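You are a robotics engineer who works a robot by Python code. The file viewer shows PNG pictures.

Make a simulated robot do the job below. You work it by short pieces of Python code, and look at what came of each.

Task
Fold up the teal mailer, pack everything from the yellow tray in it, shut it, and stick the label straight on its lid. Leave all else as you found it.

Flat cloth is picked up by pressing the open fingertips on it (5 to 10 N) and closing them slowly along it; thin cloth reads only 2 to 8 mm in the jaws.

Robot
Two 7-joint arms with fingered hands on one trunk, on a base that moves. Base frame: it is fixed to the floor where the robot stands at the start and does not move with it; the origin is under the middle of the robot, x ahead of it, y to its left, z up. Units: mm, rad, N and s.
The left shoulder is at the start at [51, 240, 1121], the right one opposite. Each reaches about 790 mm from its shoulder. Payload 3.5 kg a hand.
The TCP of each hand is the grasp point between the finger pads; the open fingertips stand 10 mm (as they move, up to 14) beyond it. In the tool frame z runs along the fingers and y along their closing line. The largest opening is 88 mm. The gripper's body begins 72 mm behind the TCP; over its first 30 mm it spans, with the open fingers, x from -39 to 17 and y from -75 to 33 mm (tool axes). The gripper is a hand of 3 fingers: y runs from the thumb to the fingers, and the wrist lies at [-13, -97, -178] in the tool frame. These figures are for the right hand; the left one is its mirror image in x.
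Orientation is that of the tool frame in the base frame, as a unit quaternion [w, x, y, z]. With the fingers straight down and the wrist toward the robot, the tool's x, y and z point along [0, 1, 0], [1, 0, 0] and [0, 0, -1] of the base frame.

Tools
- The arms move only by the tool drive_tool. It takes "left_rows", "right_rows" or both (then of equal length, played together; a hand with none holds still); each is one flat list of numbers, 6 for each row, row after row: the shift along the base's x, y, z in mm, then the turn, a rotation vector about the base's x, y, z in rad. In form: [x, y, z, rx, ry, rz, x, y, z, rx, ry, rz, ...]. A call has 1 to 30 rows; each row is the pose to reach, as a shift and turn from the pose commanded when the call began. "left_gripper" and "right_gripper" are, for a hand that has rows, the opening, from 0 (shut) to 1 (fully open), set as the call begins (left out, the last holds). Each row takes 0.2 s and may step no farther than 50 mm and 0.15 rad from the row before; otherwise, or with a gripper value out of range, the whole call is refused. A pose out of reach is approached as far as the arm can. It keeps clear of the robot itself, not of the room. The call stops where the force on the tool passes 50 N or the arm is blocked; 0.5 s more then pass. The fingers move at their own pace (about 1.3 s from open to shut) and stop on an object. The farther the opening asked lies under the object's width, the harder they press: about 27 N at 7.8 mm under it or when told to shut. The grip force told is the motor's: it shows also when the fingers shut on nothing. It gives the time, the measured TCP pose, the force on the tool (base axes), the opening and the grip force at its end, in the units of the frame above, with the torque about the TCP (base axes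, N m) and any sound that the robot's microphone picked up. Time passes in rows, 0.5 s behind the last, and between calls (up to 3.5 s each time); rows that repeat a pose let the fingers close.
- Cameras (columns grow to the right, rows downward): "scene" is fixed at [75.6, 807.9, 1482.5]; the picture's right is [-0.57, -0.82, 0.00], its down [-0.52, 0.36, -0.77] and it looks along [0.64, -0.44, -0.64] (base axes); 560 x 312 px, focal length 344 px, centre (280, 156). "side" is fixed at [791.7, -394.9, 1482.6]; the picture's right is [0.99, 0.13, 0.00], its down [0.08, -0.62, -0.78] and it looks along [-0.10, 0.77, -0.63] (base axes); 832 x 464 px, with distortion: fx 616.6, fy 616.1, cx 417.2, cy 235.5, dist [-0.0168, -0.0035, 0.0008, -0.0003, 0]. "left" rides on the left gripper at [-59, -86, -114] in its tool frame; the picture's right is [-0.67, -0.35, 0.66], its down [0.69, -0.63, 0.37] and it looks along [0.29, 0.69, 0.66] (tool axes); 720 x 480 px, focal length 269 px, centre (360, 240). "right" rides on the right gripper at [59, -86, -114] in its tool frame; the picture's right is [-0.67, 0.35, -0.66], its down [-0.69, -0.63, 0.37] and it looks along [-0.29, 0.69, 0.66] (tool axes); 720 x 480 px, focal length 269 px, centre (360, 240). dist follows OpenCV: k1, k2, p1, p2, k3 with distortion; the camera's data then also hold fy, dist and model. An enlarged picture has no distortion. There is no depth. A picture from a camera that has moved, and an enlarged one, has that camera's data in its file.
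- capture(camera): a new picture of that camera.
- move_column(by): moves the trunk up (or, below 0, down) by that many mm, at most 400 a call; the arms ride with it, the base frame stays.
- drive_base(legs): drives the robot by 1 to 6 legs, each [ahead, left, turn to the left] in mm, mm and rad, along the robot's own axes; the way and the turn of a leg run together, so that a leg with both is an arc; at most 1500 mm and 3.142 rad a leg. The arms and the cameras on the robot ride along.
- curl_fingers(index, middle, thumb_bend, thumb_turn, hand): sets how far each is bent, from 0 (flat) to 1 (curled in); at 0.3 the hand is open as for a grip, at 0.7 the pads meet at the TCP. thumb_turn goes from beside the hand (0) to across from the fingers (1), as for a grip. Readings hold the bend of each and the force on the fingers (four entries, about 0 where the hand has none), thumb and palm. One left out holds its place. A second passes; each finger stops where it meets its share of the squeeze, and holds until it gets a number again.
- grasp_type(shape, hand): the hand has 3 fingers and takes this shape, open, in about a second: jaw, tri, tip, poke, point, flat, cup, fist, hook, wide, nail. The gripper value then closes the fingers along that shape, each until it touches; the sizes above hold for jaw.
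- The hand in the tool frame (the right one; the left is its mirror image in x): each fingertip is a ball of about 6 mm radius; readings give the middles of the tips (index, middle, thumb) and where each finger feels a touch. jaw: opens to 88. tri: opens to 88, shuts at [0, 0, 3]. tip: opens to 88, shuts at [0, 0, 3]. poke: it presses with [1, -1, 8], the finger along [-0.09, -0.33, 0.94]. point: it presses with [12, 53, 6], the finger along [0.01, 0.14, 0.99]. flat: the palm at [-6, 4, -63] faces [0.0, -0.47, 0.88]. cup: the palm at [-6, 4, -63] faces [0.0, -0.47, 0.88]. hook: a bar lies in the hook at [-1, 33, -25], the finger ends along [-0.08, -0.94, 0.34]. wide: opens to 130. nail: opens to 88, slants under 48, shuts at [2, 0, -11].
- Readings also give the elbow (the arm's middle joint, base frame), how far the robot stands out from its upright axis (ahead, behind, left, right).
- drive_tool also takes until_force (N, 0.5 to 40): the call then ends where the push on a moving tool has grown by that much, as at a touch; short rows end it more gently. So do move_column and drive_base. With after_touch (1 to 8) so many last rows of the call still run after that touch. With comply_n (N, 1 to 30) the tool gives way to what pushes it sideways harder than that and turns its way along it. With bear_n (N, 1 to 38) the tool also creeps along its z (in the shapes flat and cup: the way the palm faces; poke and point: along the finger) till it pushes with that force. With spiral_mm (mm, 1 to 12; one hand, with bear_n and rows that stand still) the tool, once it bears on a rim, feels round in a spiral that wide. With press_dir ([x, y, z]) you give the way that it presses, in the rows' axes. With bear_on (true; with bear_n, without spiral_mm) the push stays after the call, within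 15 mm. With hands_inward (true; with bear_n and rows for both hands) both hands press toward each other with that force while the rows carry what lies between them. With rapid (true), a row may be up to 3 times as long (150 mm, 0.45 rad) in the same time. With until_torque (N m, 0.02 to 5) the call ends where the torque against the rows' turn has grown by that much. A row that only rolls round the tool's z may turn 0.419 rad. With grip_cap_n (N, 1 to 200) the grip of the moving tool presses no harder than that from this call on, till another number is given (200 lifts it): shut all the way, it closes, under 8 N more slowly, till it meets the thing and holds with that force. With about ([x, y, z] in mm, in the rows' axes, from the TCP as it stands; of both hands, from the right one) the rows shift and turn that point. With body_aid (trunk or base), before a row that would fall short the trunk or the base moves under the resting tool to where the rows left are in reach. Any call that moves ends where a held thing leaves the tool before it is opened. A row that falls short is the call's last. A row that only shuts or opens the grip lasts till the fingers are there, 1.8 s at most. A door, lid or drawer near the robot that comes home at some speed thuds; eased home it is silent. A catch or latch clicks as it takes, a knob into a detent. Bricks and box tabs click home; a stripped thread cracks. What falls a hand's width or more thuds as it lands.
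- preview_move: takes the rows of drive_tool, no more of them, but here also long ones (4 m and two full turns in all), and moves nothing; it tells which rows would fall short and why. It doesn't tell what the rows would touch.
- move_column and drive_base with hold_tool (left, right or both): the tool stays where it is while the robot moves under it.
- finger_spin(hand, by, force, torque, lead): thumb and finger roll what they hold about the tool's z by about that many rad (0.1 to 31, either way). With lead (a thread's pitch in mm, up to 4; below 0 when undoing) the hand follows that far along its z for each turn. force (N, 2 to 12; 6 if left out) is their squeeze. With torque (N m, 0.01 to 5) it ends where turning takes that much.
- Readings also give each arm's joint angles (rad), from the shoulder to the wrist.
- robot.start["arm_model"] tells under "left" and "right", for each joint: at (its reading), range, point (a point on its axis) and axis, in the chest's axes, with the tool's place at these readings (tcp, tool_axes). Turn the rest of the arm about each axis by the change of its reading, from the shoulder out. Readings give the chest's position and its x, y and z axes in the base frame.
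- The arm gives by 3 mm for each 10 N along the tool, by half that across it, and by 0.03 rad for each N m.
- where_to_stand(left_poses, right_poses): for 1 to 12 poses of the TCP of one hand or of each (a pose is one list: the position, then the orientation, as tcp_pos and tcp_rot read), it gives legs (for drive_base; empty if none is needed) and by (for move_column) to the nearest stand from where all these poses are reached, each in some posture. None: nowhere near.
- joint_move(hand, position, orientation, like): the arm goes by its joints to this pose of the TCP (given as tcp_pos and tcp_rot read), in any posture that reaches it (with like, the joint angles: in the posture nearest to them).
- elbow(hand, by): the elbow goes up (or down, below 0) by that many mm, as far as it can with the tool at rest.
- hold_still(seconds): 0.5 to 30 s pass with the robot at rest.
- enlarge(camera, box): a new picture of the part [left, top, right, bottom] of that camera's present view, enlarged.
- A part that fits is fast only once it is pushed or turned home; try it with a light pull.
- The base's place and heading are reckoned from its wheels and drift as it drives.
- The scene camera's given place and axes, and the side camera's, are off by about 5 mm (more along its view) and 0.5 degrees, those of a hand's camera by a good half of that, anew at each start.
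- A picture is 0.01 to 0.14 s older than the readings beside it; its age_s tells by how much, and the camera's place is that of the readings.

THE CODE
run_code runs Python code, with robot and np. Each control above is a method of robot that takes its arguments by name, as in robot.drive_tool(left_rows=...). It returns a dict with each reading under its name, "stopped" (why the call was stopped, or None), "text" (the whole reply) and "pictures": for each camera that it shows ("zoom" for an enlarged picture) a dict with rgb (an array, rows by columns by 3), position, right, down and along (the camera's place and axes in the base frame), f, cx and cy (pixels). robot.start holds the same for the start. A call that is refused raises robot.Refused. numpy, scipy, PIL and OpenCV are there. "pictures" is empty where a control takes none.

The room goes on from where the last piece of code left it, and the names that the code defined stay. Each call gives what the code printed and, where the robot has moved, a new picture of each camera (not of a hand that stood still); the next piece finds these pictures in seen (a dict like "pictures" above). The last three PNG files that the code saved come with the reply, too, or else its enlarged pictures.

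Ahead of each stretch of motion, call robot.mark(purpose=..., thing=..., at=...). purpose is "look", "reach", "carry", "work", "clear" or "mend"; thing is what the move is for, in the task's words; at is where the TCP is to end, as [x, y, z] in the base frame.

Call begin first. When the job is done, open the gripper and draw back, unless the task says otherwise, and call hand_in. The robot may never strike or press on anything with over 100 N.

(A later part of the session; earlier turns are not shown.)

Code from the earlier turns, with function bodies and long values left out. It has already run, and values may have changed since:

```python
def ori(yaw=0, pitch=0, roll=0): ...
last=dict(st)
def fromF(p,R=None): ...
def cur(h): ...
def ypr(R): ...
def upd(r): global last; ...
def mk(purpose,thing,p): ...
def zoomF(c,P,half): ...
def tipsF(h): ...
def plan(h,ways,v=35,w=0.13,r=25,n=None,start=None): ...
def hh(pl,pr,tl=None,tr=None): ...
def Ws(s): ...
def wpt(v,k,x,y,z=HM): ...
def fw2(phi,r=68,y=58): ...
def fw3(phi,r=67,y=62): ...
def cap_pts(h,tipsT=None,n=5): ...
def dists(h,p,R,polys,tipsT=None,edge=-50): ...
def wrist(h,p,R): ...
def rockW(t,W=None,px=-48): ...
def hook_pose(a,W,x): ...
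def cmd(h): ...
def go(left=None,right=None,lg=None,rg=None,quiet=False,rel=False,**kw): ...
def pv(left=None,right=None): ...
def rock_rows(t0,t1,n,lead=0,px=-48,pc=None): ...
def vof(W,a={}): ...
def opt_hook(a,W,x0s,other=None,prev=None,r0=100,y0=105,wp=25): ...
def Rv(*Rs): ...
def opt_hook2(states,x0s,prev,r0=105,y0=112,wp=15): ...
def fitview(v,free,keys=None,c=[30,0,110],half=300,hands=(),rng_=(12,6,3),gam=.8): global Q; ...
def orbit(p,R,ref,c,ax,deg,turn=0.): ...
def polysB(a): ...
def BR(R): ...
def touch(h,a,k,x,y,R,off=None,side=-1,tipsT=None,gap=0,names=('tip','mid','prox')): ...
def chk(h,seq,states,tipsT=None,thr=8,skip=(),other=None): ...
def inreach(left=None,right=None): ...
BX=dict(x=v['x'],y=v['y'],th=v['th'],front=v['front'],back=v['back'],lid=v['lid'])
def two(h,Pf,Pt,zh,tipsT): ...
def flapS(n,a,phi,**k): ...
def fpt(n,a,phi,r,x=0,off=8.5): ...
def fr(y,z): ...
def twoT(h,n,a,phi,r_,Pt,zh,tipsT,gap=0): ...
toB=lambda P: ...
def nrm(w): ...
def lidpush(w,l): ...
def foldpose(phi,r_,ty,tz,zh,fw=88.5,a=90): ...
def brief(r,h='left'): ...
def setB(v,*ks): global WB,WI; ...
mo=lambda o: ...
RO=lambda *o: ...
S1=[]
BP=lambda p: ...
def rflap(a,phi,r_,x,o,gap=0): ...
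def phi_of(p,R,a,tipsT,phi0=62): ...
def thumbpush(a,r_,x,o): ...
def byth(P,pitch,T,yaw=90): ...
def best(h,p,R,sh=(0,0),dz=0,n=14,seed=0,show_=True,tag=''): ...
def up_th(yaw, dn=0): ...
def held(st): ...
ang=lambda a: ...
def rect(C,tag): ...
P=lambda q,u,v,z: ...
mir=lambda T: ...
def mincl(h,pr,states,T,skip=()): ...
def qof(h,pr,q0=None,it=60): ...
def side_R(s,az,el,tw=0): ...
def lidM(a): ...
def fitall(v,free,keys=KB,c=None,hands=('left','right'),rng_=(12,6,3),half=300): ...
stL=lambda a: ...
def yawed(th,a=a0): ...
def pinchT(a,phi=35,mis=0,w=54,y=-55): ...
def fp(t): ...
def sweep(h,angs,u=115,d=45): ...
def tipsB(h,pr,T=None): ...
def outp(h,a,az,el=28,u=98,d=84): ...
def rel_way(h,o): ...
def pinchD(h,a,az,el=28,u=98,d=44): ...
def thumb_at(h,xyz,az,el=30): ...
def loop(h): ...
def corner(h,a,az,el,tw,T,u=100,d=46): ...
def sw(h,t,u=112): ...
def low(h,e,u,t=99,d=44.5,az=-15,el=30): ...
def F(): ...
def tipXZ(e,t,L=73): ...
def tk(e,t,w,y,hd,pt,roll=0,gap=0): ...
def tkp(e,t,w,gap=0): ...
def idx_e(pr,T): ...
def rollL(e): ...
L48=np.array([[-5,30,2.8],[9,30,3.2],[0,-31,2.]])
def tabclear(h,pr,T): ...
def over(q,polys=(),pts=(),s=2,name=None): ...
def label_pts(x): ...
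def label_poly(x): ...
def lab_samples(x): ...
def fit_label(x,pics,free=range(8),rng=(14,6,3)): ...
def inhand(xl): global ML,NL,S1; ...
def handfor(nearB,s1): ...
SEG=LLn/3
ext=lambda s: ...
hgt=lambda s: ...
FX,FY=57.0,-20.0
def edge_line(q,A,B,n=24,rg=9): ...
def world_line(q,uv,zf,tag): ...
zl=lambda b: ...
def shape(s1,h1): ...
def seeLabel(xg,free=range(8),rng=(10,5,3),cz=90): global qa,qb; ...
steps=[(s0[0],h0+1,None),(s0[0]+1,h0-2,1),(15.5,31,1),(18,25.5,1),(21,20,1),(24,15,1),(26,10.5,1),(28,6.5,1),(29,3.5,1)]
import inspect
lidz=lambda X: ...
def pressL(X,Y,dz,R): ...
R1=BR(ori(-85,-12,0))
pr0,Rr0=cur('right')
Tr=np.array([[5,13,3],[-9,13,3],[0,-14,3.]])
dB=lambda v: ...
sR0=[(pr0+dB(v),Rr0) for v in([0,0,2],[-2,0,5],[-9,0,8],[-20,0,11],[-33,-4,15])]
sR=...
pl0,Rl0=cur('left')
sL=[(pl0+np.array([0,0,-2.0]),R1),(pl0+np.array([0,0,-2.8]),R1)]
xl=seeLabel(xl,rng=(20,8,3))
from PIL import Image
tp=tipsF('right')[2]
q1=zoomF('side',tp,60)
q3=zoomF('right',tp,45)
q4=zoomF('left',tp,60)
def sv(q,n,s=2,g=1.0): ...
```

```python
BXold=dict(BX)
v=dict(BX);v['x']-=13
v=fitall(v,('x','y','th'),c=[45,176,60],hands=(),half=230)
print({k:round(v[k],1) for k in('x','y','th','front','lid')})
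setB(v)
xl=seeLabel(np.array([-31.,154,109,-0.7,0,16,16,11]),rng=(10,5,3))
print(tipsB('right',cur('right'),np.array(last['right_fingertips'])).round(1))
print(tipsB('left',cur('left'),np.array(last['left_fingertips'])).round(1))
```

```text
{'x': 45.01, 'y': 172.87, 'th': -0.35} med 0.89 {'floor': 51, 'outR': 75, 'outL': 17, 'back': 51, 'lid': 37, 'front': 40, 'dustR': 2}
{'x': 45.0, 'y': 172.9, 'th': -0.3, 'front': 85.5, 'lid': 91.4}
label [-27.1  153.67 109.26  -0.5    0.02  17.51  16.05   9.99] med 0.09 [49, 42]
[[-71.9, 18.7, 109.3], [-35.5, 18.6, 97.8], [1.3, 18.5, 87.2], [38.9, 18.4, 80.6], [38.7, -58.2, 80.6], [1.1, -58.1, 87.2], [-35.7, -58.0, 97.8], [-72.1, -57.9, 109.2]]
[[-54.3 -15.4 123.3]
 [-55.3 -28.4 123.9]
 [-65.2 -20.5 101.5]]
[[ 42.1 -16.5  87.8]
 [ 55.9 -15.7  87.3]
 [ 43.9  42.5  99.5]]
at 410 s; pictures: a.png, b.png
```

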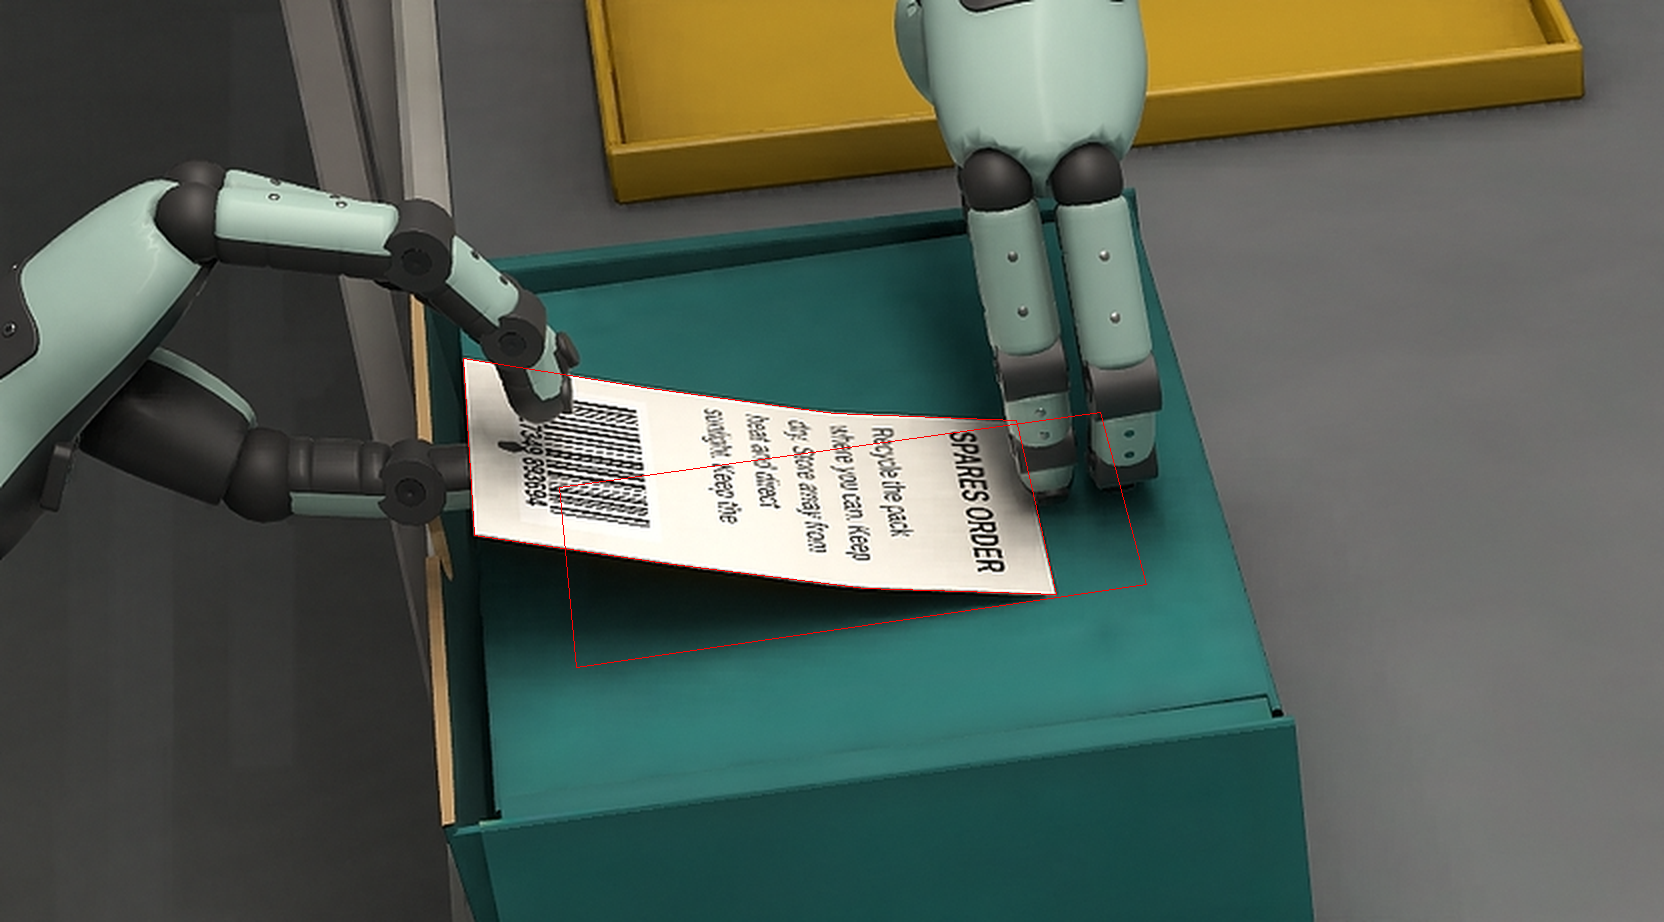

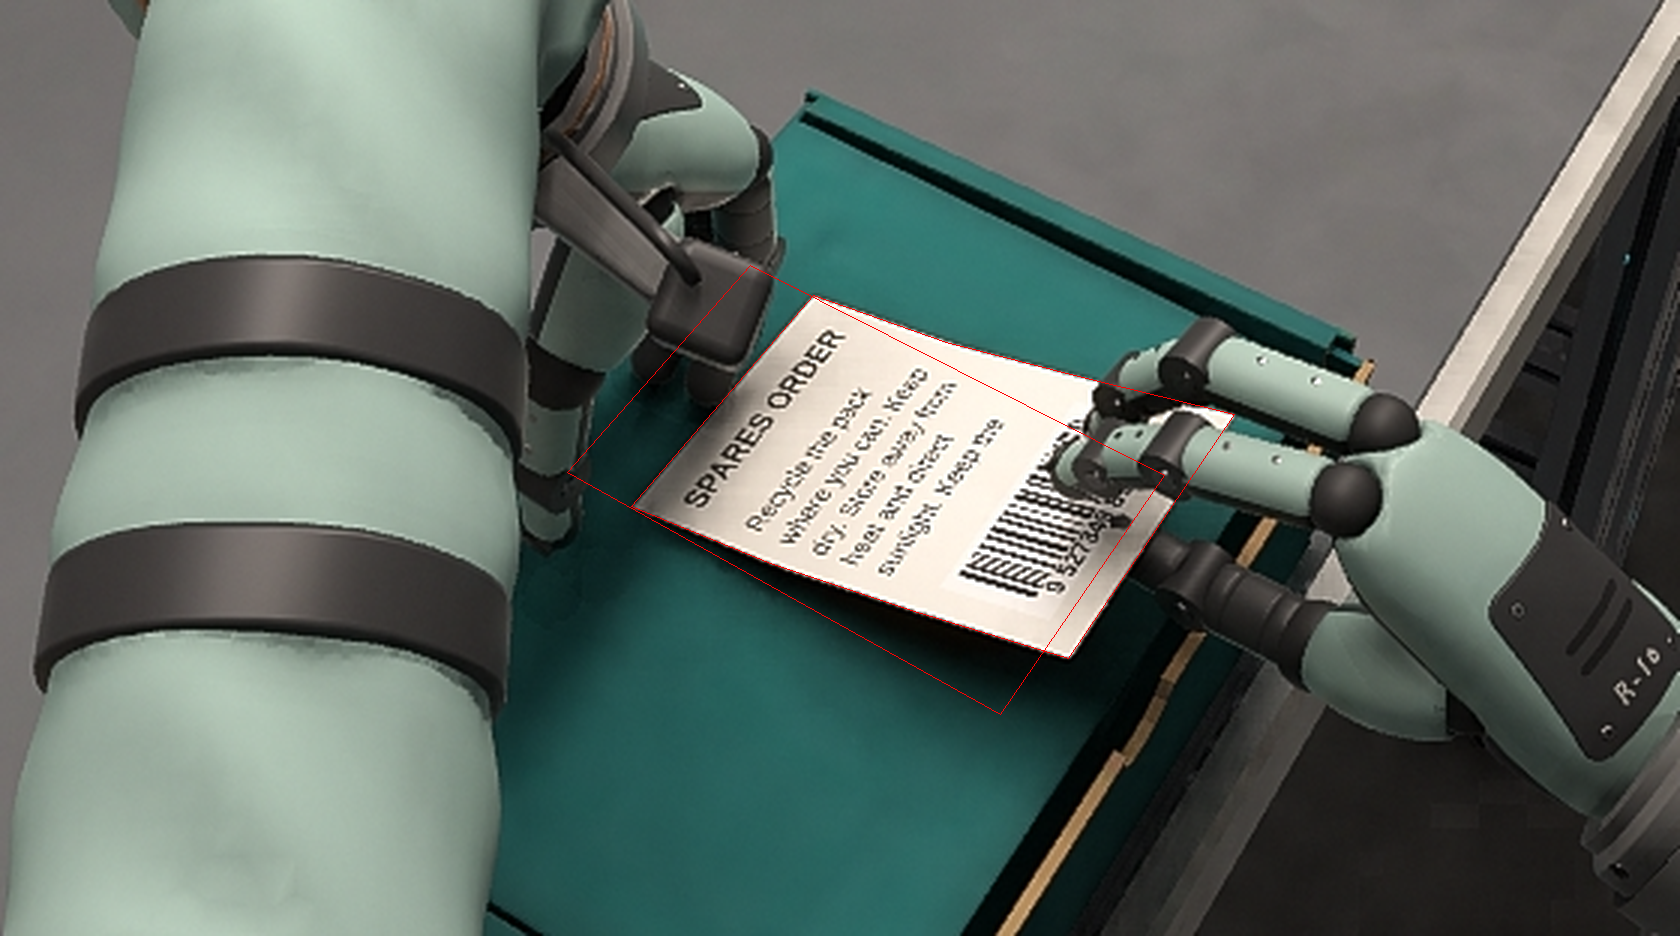

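```python
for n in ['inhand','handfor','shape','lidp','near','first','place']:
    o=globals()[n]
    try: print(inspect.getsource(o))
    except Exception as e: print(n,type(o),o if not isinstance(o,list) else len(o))
for n in ['ML','NL','SEG','ext','FX','FY','ZF','HOV','h0','h1','s0','tc']:
    o=globals()[n]
    print(n,(o[0].round(1),ypr(o[1])) if isinstance(o,tuple) and len(o)==2 and np.shape(o[1])==(3,3) else o)
print([(p.round(1).tolist(),ypr(R).tolist()) for p,R in steps] if isinstance(steps[0],tuple) and np.shape(steps[0][1])==(3,3) else steps)
```

```text
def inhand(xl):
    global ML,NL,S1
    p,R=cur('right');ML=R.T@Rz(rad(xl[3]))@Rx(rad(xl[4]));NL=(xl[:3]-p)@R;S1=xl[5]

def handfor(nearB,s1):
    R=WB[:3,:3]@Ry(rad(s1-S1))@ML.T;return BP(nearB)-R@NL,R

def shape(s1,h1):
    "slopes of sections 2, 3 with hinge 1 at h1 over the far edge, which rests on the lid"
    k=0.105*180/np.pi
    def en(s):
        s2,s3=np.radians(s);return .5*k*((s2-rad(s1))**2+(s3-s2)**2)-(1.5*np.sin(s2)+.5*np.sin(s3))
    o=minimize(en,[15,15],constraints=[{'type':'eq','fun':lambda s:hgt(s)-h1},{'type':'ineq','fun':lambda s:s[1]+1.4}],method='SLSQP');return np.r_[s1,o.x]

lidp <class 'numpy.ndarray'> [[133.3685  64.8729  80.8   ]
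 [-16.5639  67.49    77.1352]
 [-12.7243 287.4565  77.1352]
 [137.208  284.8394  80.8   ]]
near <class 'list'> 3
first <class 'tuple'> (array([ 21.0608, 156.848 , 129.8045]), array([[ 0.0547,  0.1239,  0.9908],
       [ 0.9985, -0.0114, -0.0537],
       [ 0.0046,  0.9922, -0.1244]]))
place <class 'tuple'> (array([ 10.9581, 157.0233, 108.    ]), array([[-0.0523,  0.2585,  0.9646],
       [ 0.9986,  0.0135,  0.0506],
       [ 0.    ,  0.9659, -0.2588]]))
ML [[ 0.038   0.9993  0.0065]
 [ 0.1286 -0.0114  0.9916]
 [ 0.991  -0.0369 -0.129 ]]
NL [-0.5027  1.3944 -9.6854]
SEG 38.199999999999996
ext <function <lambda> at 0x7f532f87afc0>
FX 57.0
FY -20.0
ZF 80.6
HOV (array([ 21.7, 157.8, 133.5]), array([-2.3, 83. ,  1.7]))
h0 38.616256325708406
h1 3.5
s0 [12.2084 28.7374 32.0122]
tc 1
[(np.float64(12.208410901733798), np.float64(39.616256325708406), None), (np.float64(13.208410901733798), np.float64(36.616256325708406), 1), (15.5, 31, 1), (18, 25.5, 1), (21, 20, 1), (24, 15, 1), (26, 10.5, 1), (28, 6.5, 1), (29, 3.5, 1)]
at 410 s; pictures: none, as the robot has not moved
```

```python
R1=BR(ori(-85,-12,1.5))
sL=plan('left',[pressL(47,-14,16,R1),pressL(30,25,42,R1)],v=22,r=10)
sR=[cur('right')]*len(sL)
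print([hh(a,cur('right'),L48,np.array(last['right_fingertips'])) for a in sL])
robot.mark(purpose='mend',thing='label',at=[round(float(a),1) for a in fromF(sL[-1][0])])
c=cmd('right');go(left=sL,right=[c]*len(sL),rg=0.0,grip_cap_n=9)
xl=seeLabel(xl+np.array([2,0,7,0,0,12,-2,0]),rng=(14,6,3))
print(tipsB('right',cur('right'),np.array(last['right_fingertips'])).round(1))
```

```text
[(78, 'mid0', 'tip0'), (72, 'mid0', 'tip0'), (71, 'mid0', 'tip0')]
rows 3 ['right_touch: [[3.9, -1.7, 2.6], [-9.7, -0.6, 1.9], [1.6, -1.9, 2.8]]']
t 411.2 stopped: None {}
  left tcp [ 71.6 227.8 135.8] ypr [-85.7 -12.1   1.4] F [-0.   0.8 -0.3] w 48.5 gf 0.0 ff [0.0, 0.0, 0.0, 0.1, 0.0, 0.0] q [ 1.16  0.64 -0.73  1.69  1.97 -1.87  0.22]
     tips [[(68.9), (199.4), (127.1)], [(82.8), (200.2), (127.0)], [(70.3), (258.4), (139.1)]]
  right tcp [-18.8 153.8 112.8] ypr [-3.4 66.1 -0.1] F [ 0.2  0.5 -0.3] w 3.1 gf 9.1 ff [3.9, 1.1, 0.1, 0.1, 2.2, 0.1] q [ 0.    0.1  -0.97  2.08  1.2   1.14 -2.18]
     tips [[(-16.0), (158.6), (113.7)], [(-16.3), (144.7), (116.3)], [(-19.5), (154.5), (106.2)]]
label [-25.68 155.44 114.12   1.88  -6.26  28.98  16.34   4.  ] med 0.22 [48, 52]
[[-72.1, 20.2, 109.9], [-38.6, 19.5, 91.6], [-1.9, 19.7, 80.9], [36.2, 20.9, 78.2], [39.1, -55.2, 86.6], [1.0, -56.4, 89.2], [-35.6, -56.6, 99.9], [-69.1, -55.9, 118.3]]
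[[-60.9 -14.6 113.7]
 [-61.1 -28.6 116.3]
 [-64.4 -18.8 106.2]]
at 411 s; pictures: scene, right, left, side, a.png, b.png
```

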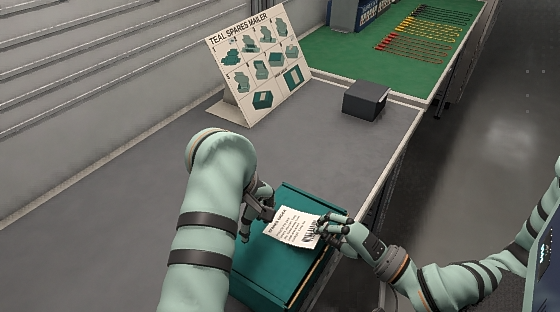

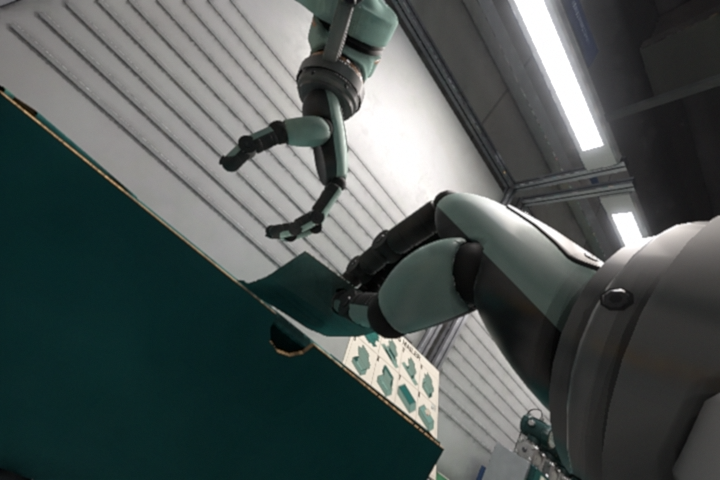

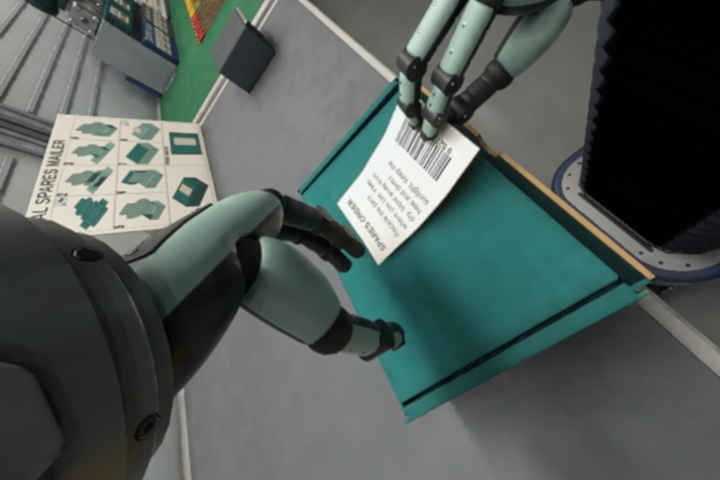

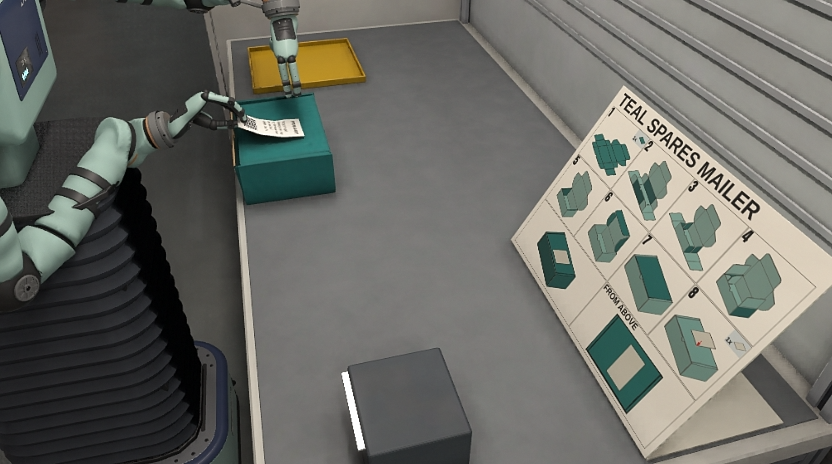

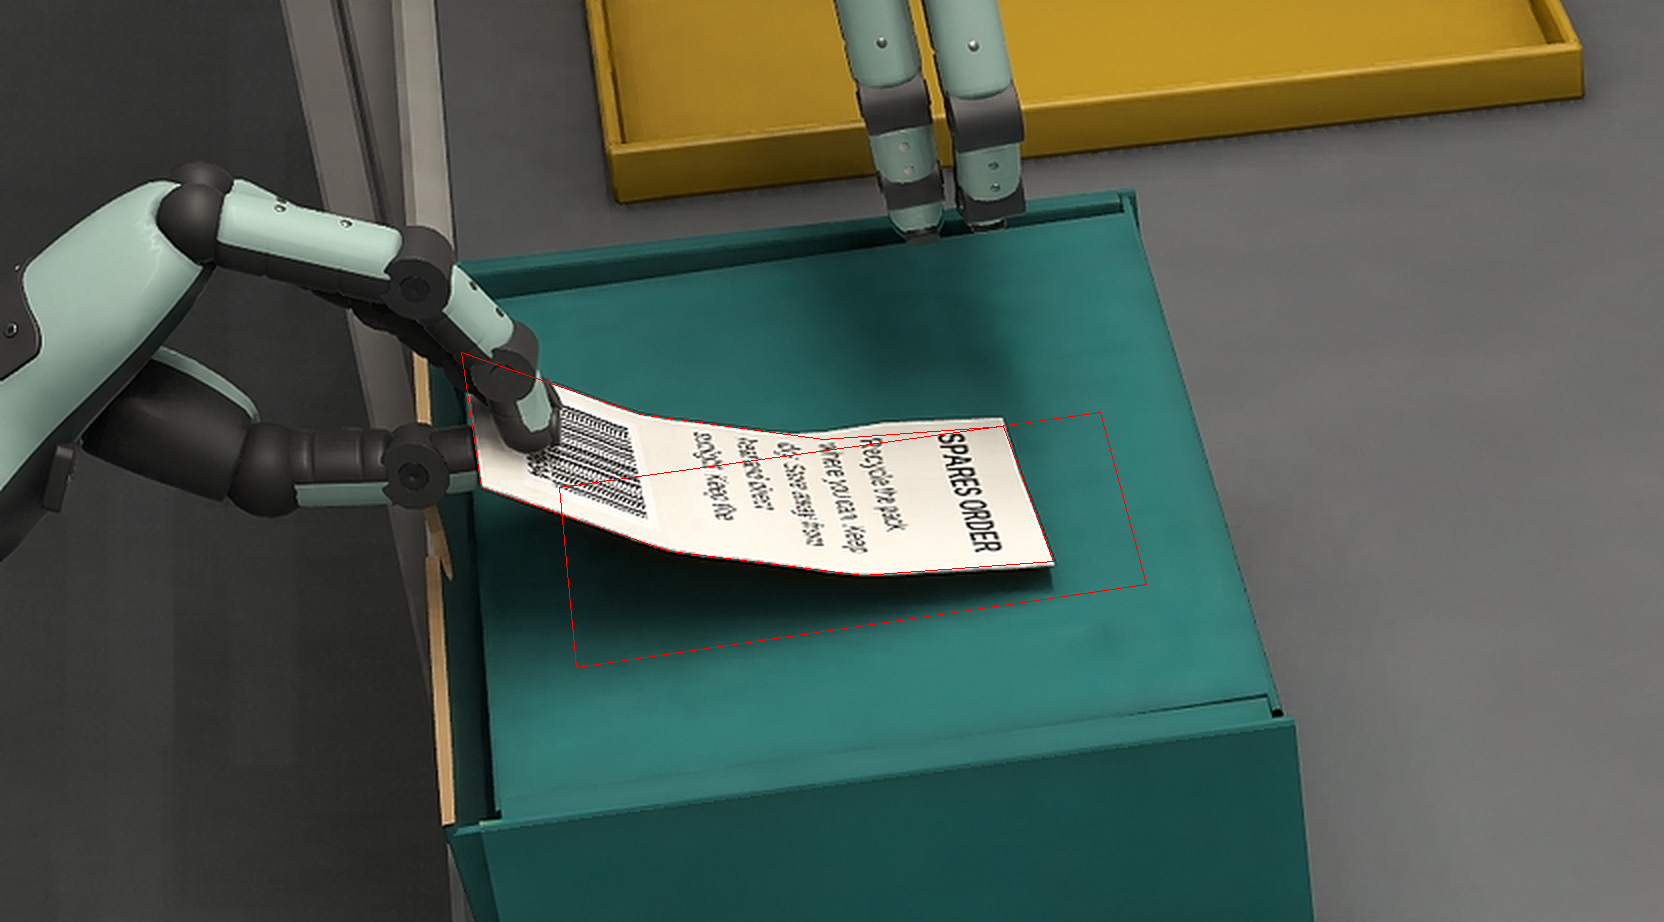

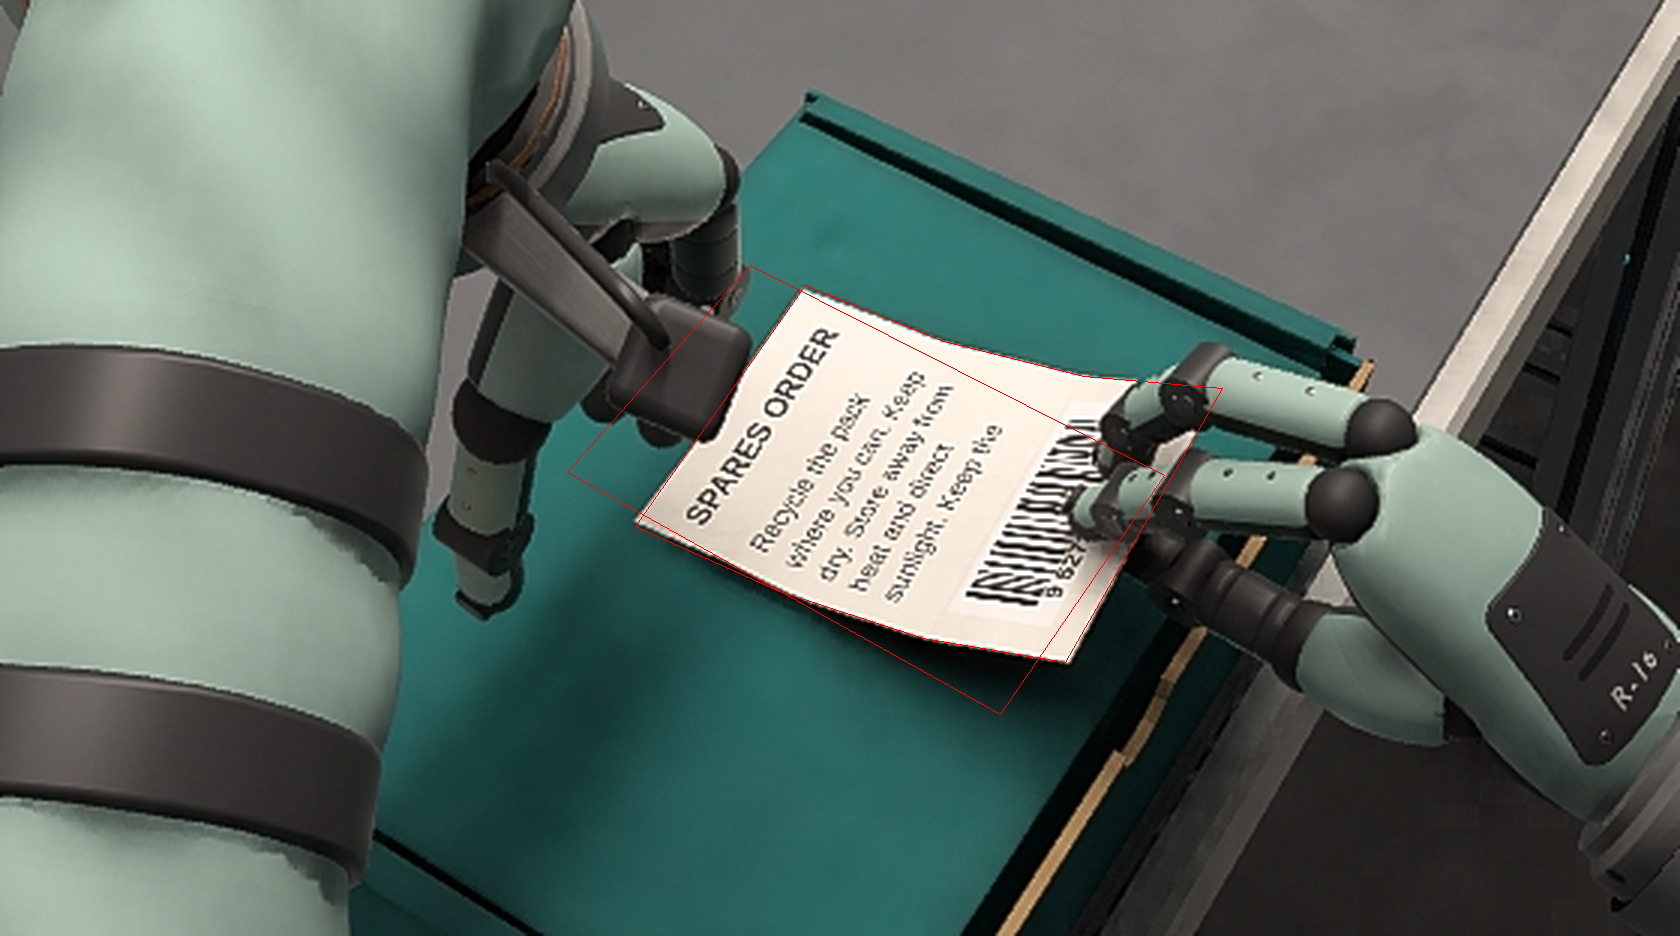

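```python
r=upd(robot.preview_move(right_rows=[0]*6)) if False else None
xl=seeLabel(xl,rng=(8,4,2.5))
inhand(xl);print(ML.round(3),NL.round(1),S1)
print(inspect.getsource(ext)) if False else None
import dis
print(ext(np.array([12,29,32.])),hgt([29,32]))
def poseFor(s,farX,farZ):
    s=np.radians(s);return handfor([farX-SEG*np.cos(s).sum(),FY,farZ+SEG*np.sin(s).sum()],np.degrees(s[0]))
w1=poseFor([17,28,24],41,83);w2=poseFor([12,29,32],47,88);w3=poseFor([12,29,32],57,86)
for w in(w1,w2,w3):print(w[0].round(1),ypr(w[1]))
sR=plan('right',[w1,w2,w3],v=12,w=0.07,r=5)
Tp=np.array(last['right_fingertips'])
chk('right',sR,[BX]*len(sR),Tp,thr=14)
inreach(right=sR)
```

```text
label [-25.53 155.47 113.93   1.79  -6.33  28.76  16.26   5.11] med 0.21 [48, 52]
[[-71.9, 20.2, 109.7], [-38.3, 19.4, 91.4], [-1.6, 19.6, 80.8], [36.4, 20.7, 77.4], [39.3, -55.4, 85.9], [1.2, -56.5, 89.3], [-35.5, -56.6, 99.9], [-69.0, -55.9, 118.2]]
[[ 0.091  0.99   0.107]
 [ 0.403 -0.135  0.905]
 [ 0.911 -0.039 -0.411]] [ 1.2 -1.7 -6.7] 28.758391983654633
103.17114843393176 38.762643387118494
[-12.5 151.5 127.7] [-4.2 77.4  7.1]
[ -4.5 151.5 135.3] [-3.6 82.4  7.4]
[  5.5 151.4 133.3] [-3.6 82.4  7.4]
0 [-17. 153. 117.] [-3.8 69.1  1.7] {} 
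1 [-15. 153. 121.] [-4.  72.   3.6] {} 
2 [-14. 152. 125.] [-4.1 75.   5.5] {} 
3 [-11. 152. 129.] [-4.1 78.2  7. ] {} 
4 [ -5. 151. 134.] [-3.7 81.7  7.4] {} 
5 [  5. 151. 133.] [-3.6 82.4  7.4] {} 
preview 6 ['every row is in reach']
at 411 s; pictures: scene, side, a.png, b.png
```

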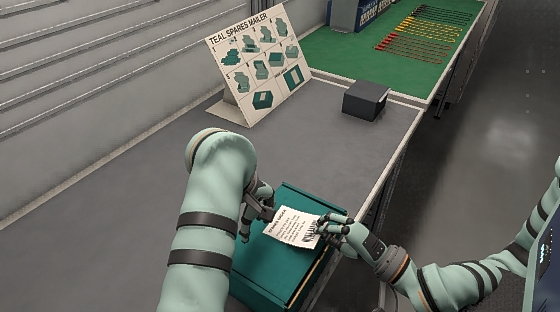

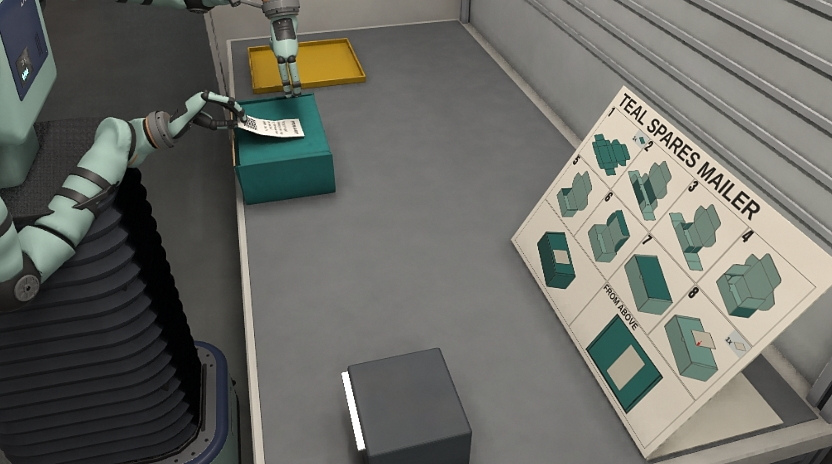

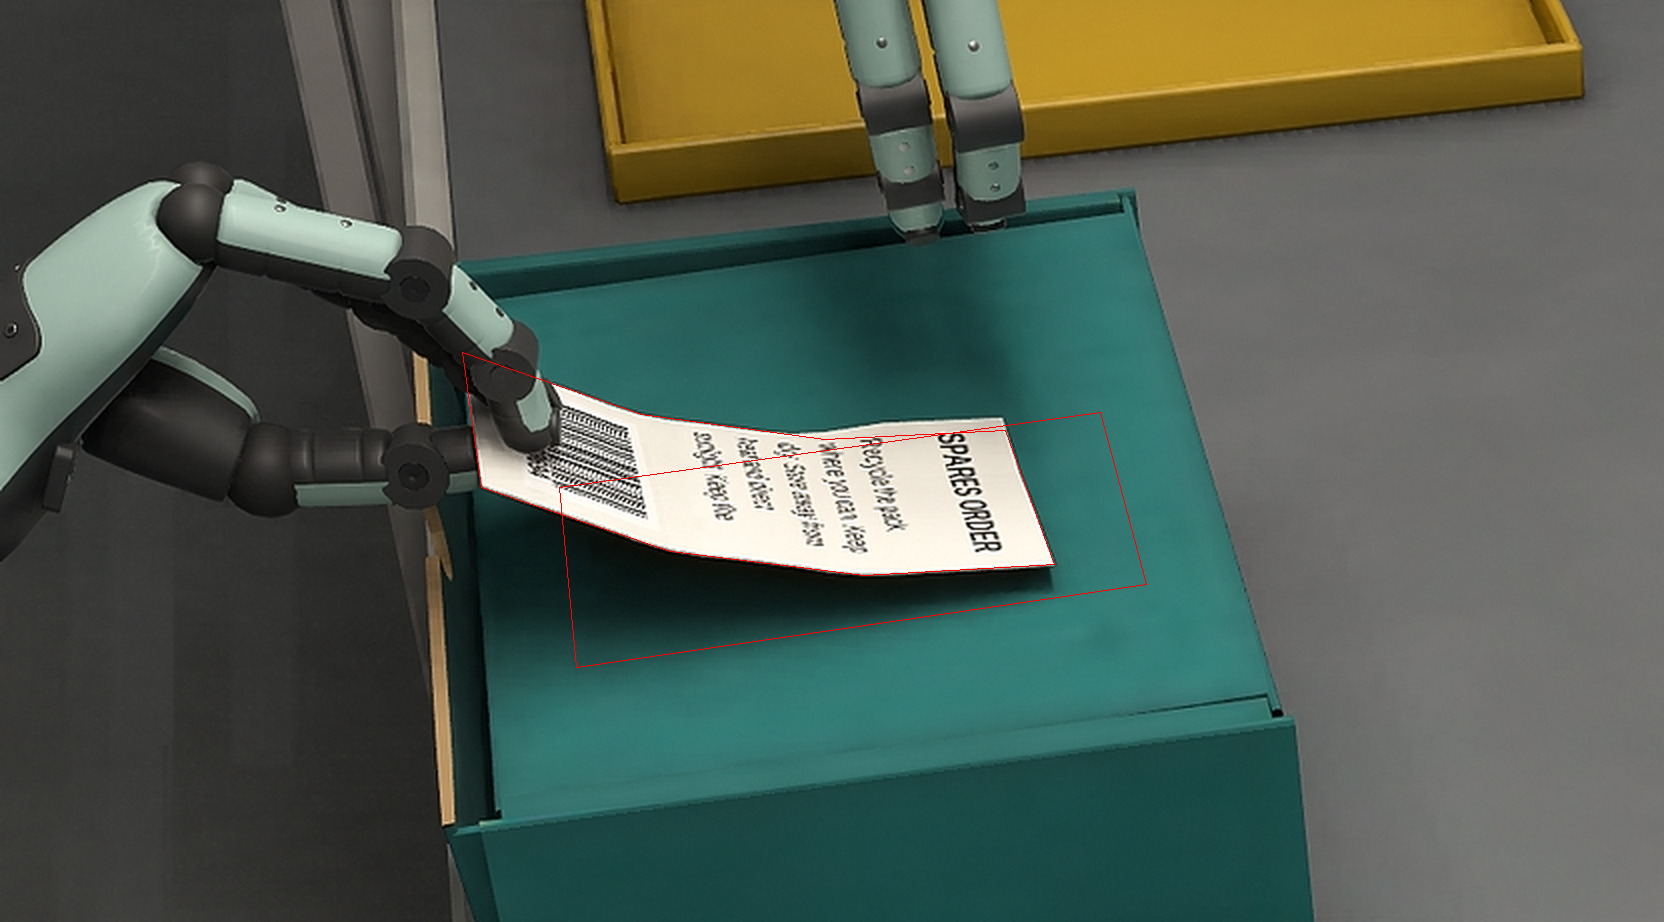

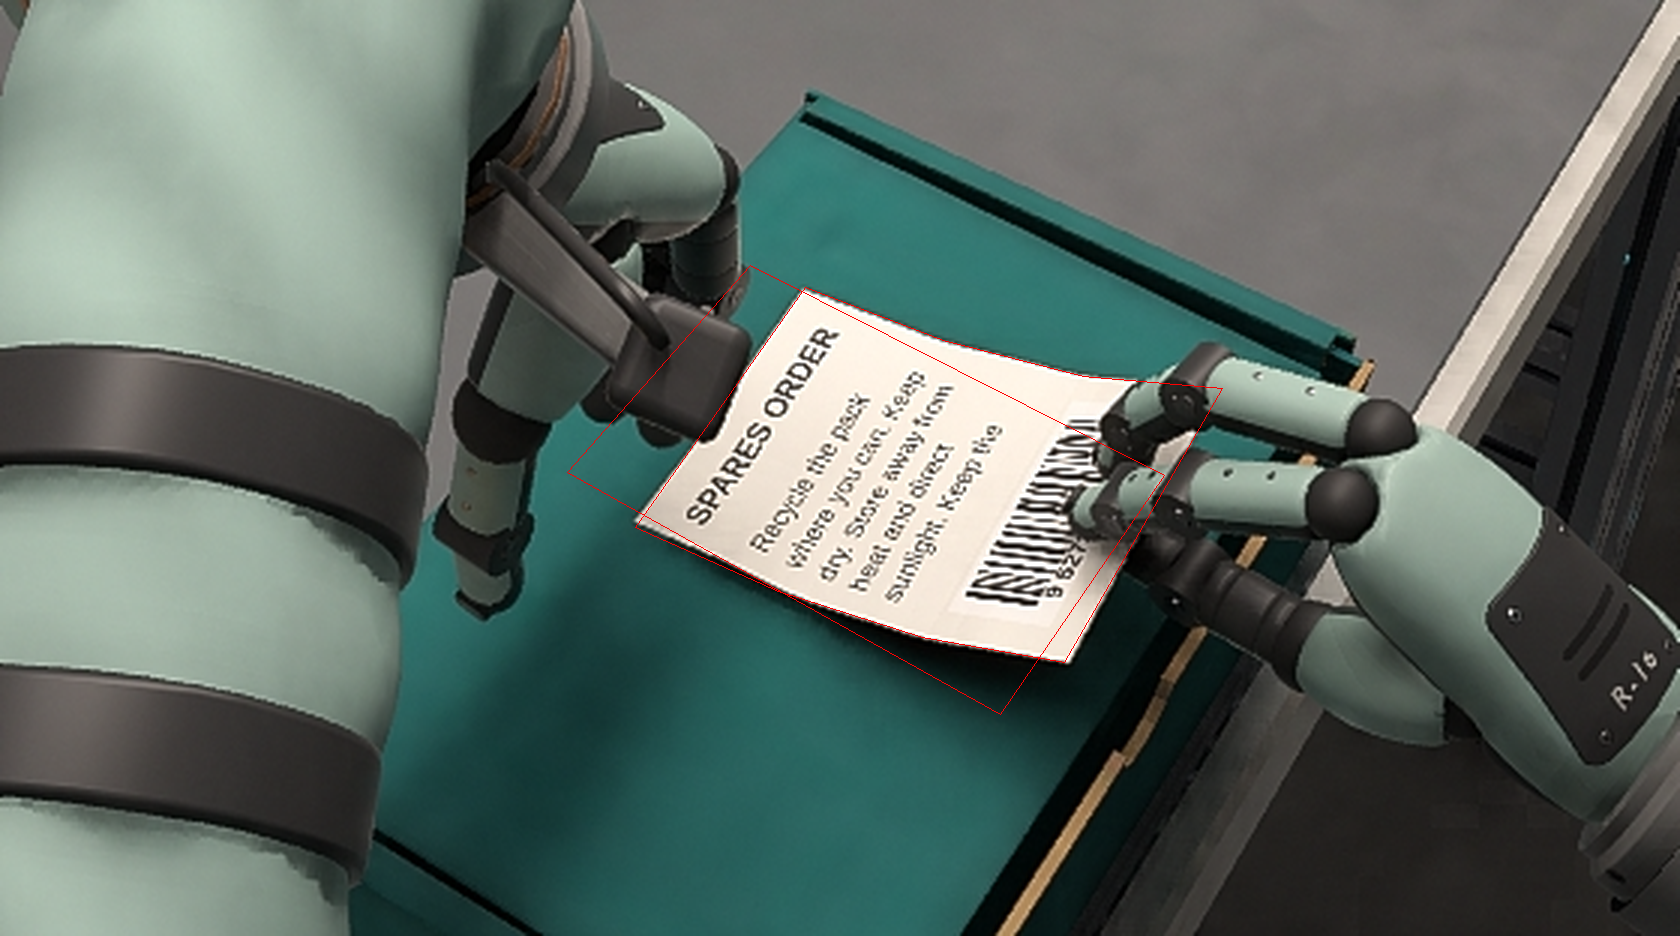

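```python
ws=[(w[0]+np.array([0,0,dz]),ori(-3.0,ypr(w[1])[1],4.0)) for w,dz in((w1,0),(w2,1),(w3,2))]
sR=plan('right',ws,v=12,w=0.07,r=5)
mk('mend','label',sR[-1][0]);go(right=sR,until_force=4)
p,R=cur('right');xg=np.r_[p+R@NL,-0.3,0,12,29,32]
xl=seeLabel(xg,rng=(16,6,3),cz=105)
```

```text
rows 5 ['right_touch: [[4.2, -2.4, 3.5], [-9.7, -1.8, 1.8], [0.0, -3.1, 2.2]]']
t 413.2 stopped: None {}
  left tcp [ 71.7 227.5 135.6] ypr [-85.7 -12.2   1.3] F [-0.8  0.1 -0.8] w 48.5 gf 0.0 ff [0.0, 0.0, 0.0, 0.0, 0.0, 0.1] q [ 1.16  0.63 -0.73  1.69  1.97 -1.87  0.22]
     tips [[(69.0), (199.1), (126.8)], [(82.9), (199.9), (126.7)], [(70.4), (258.0), (138.9)]]
  right tcp [  4.9 152.7 135.7] ypr [-3.2 82.2  4.2] F [ 0.2 -0.1  0. ] w 0.0 gf 8.7 ff [5.1, 1.8, 0.1, 0.0, 6.1, 0.0] q [ 0.15  0.15 -0.96  1.92  0.89  1.25 -1.84]
     tips [[(8.4), (157.3), (136.4)], [(6.3), (143.3), (139.2)], [(6.0), (153.7), (129.2)]]
label [ -1.55 152.78 134.18  -2.17  -2.24  15.3   30.59  33.73] med 0.13 [58, 48]
[[-45.2, 17.9, 132.7], [-8.4, 16.3, 122.6], [24.4, 14.5, 103.2], [56.2, 12.7, 82.0], [53.7, -63.8, 85.0], [22.0, -62.0, 106.2], [-10.8, -60.2, 125.6], [-47.7, -58.6, 135.7]]
at 413 s; pictures: scene, right, side, a.png, b.png
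```

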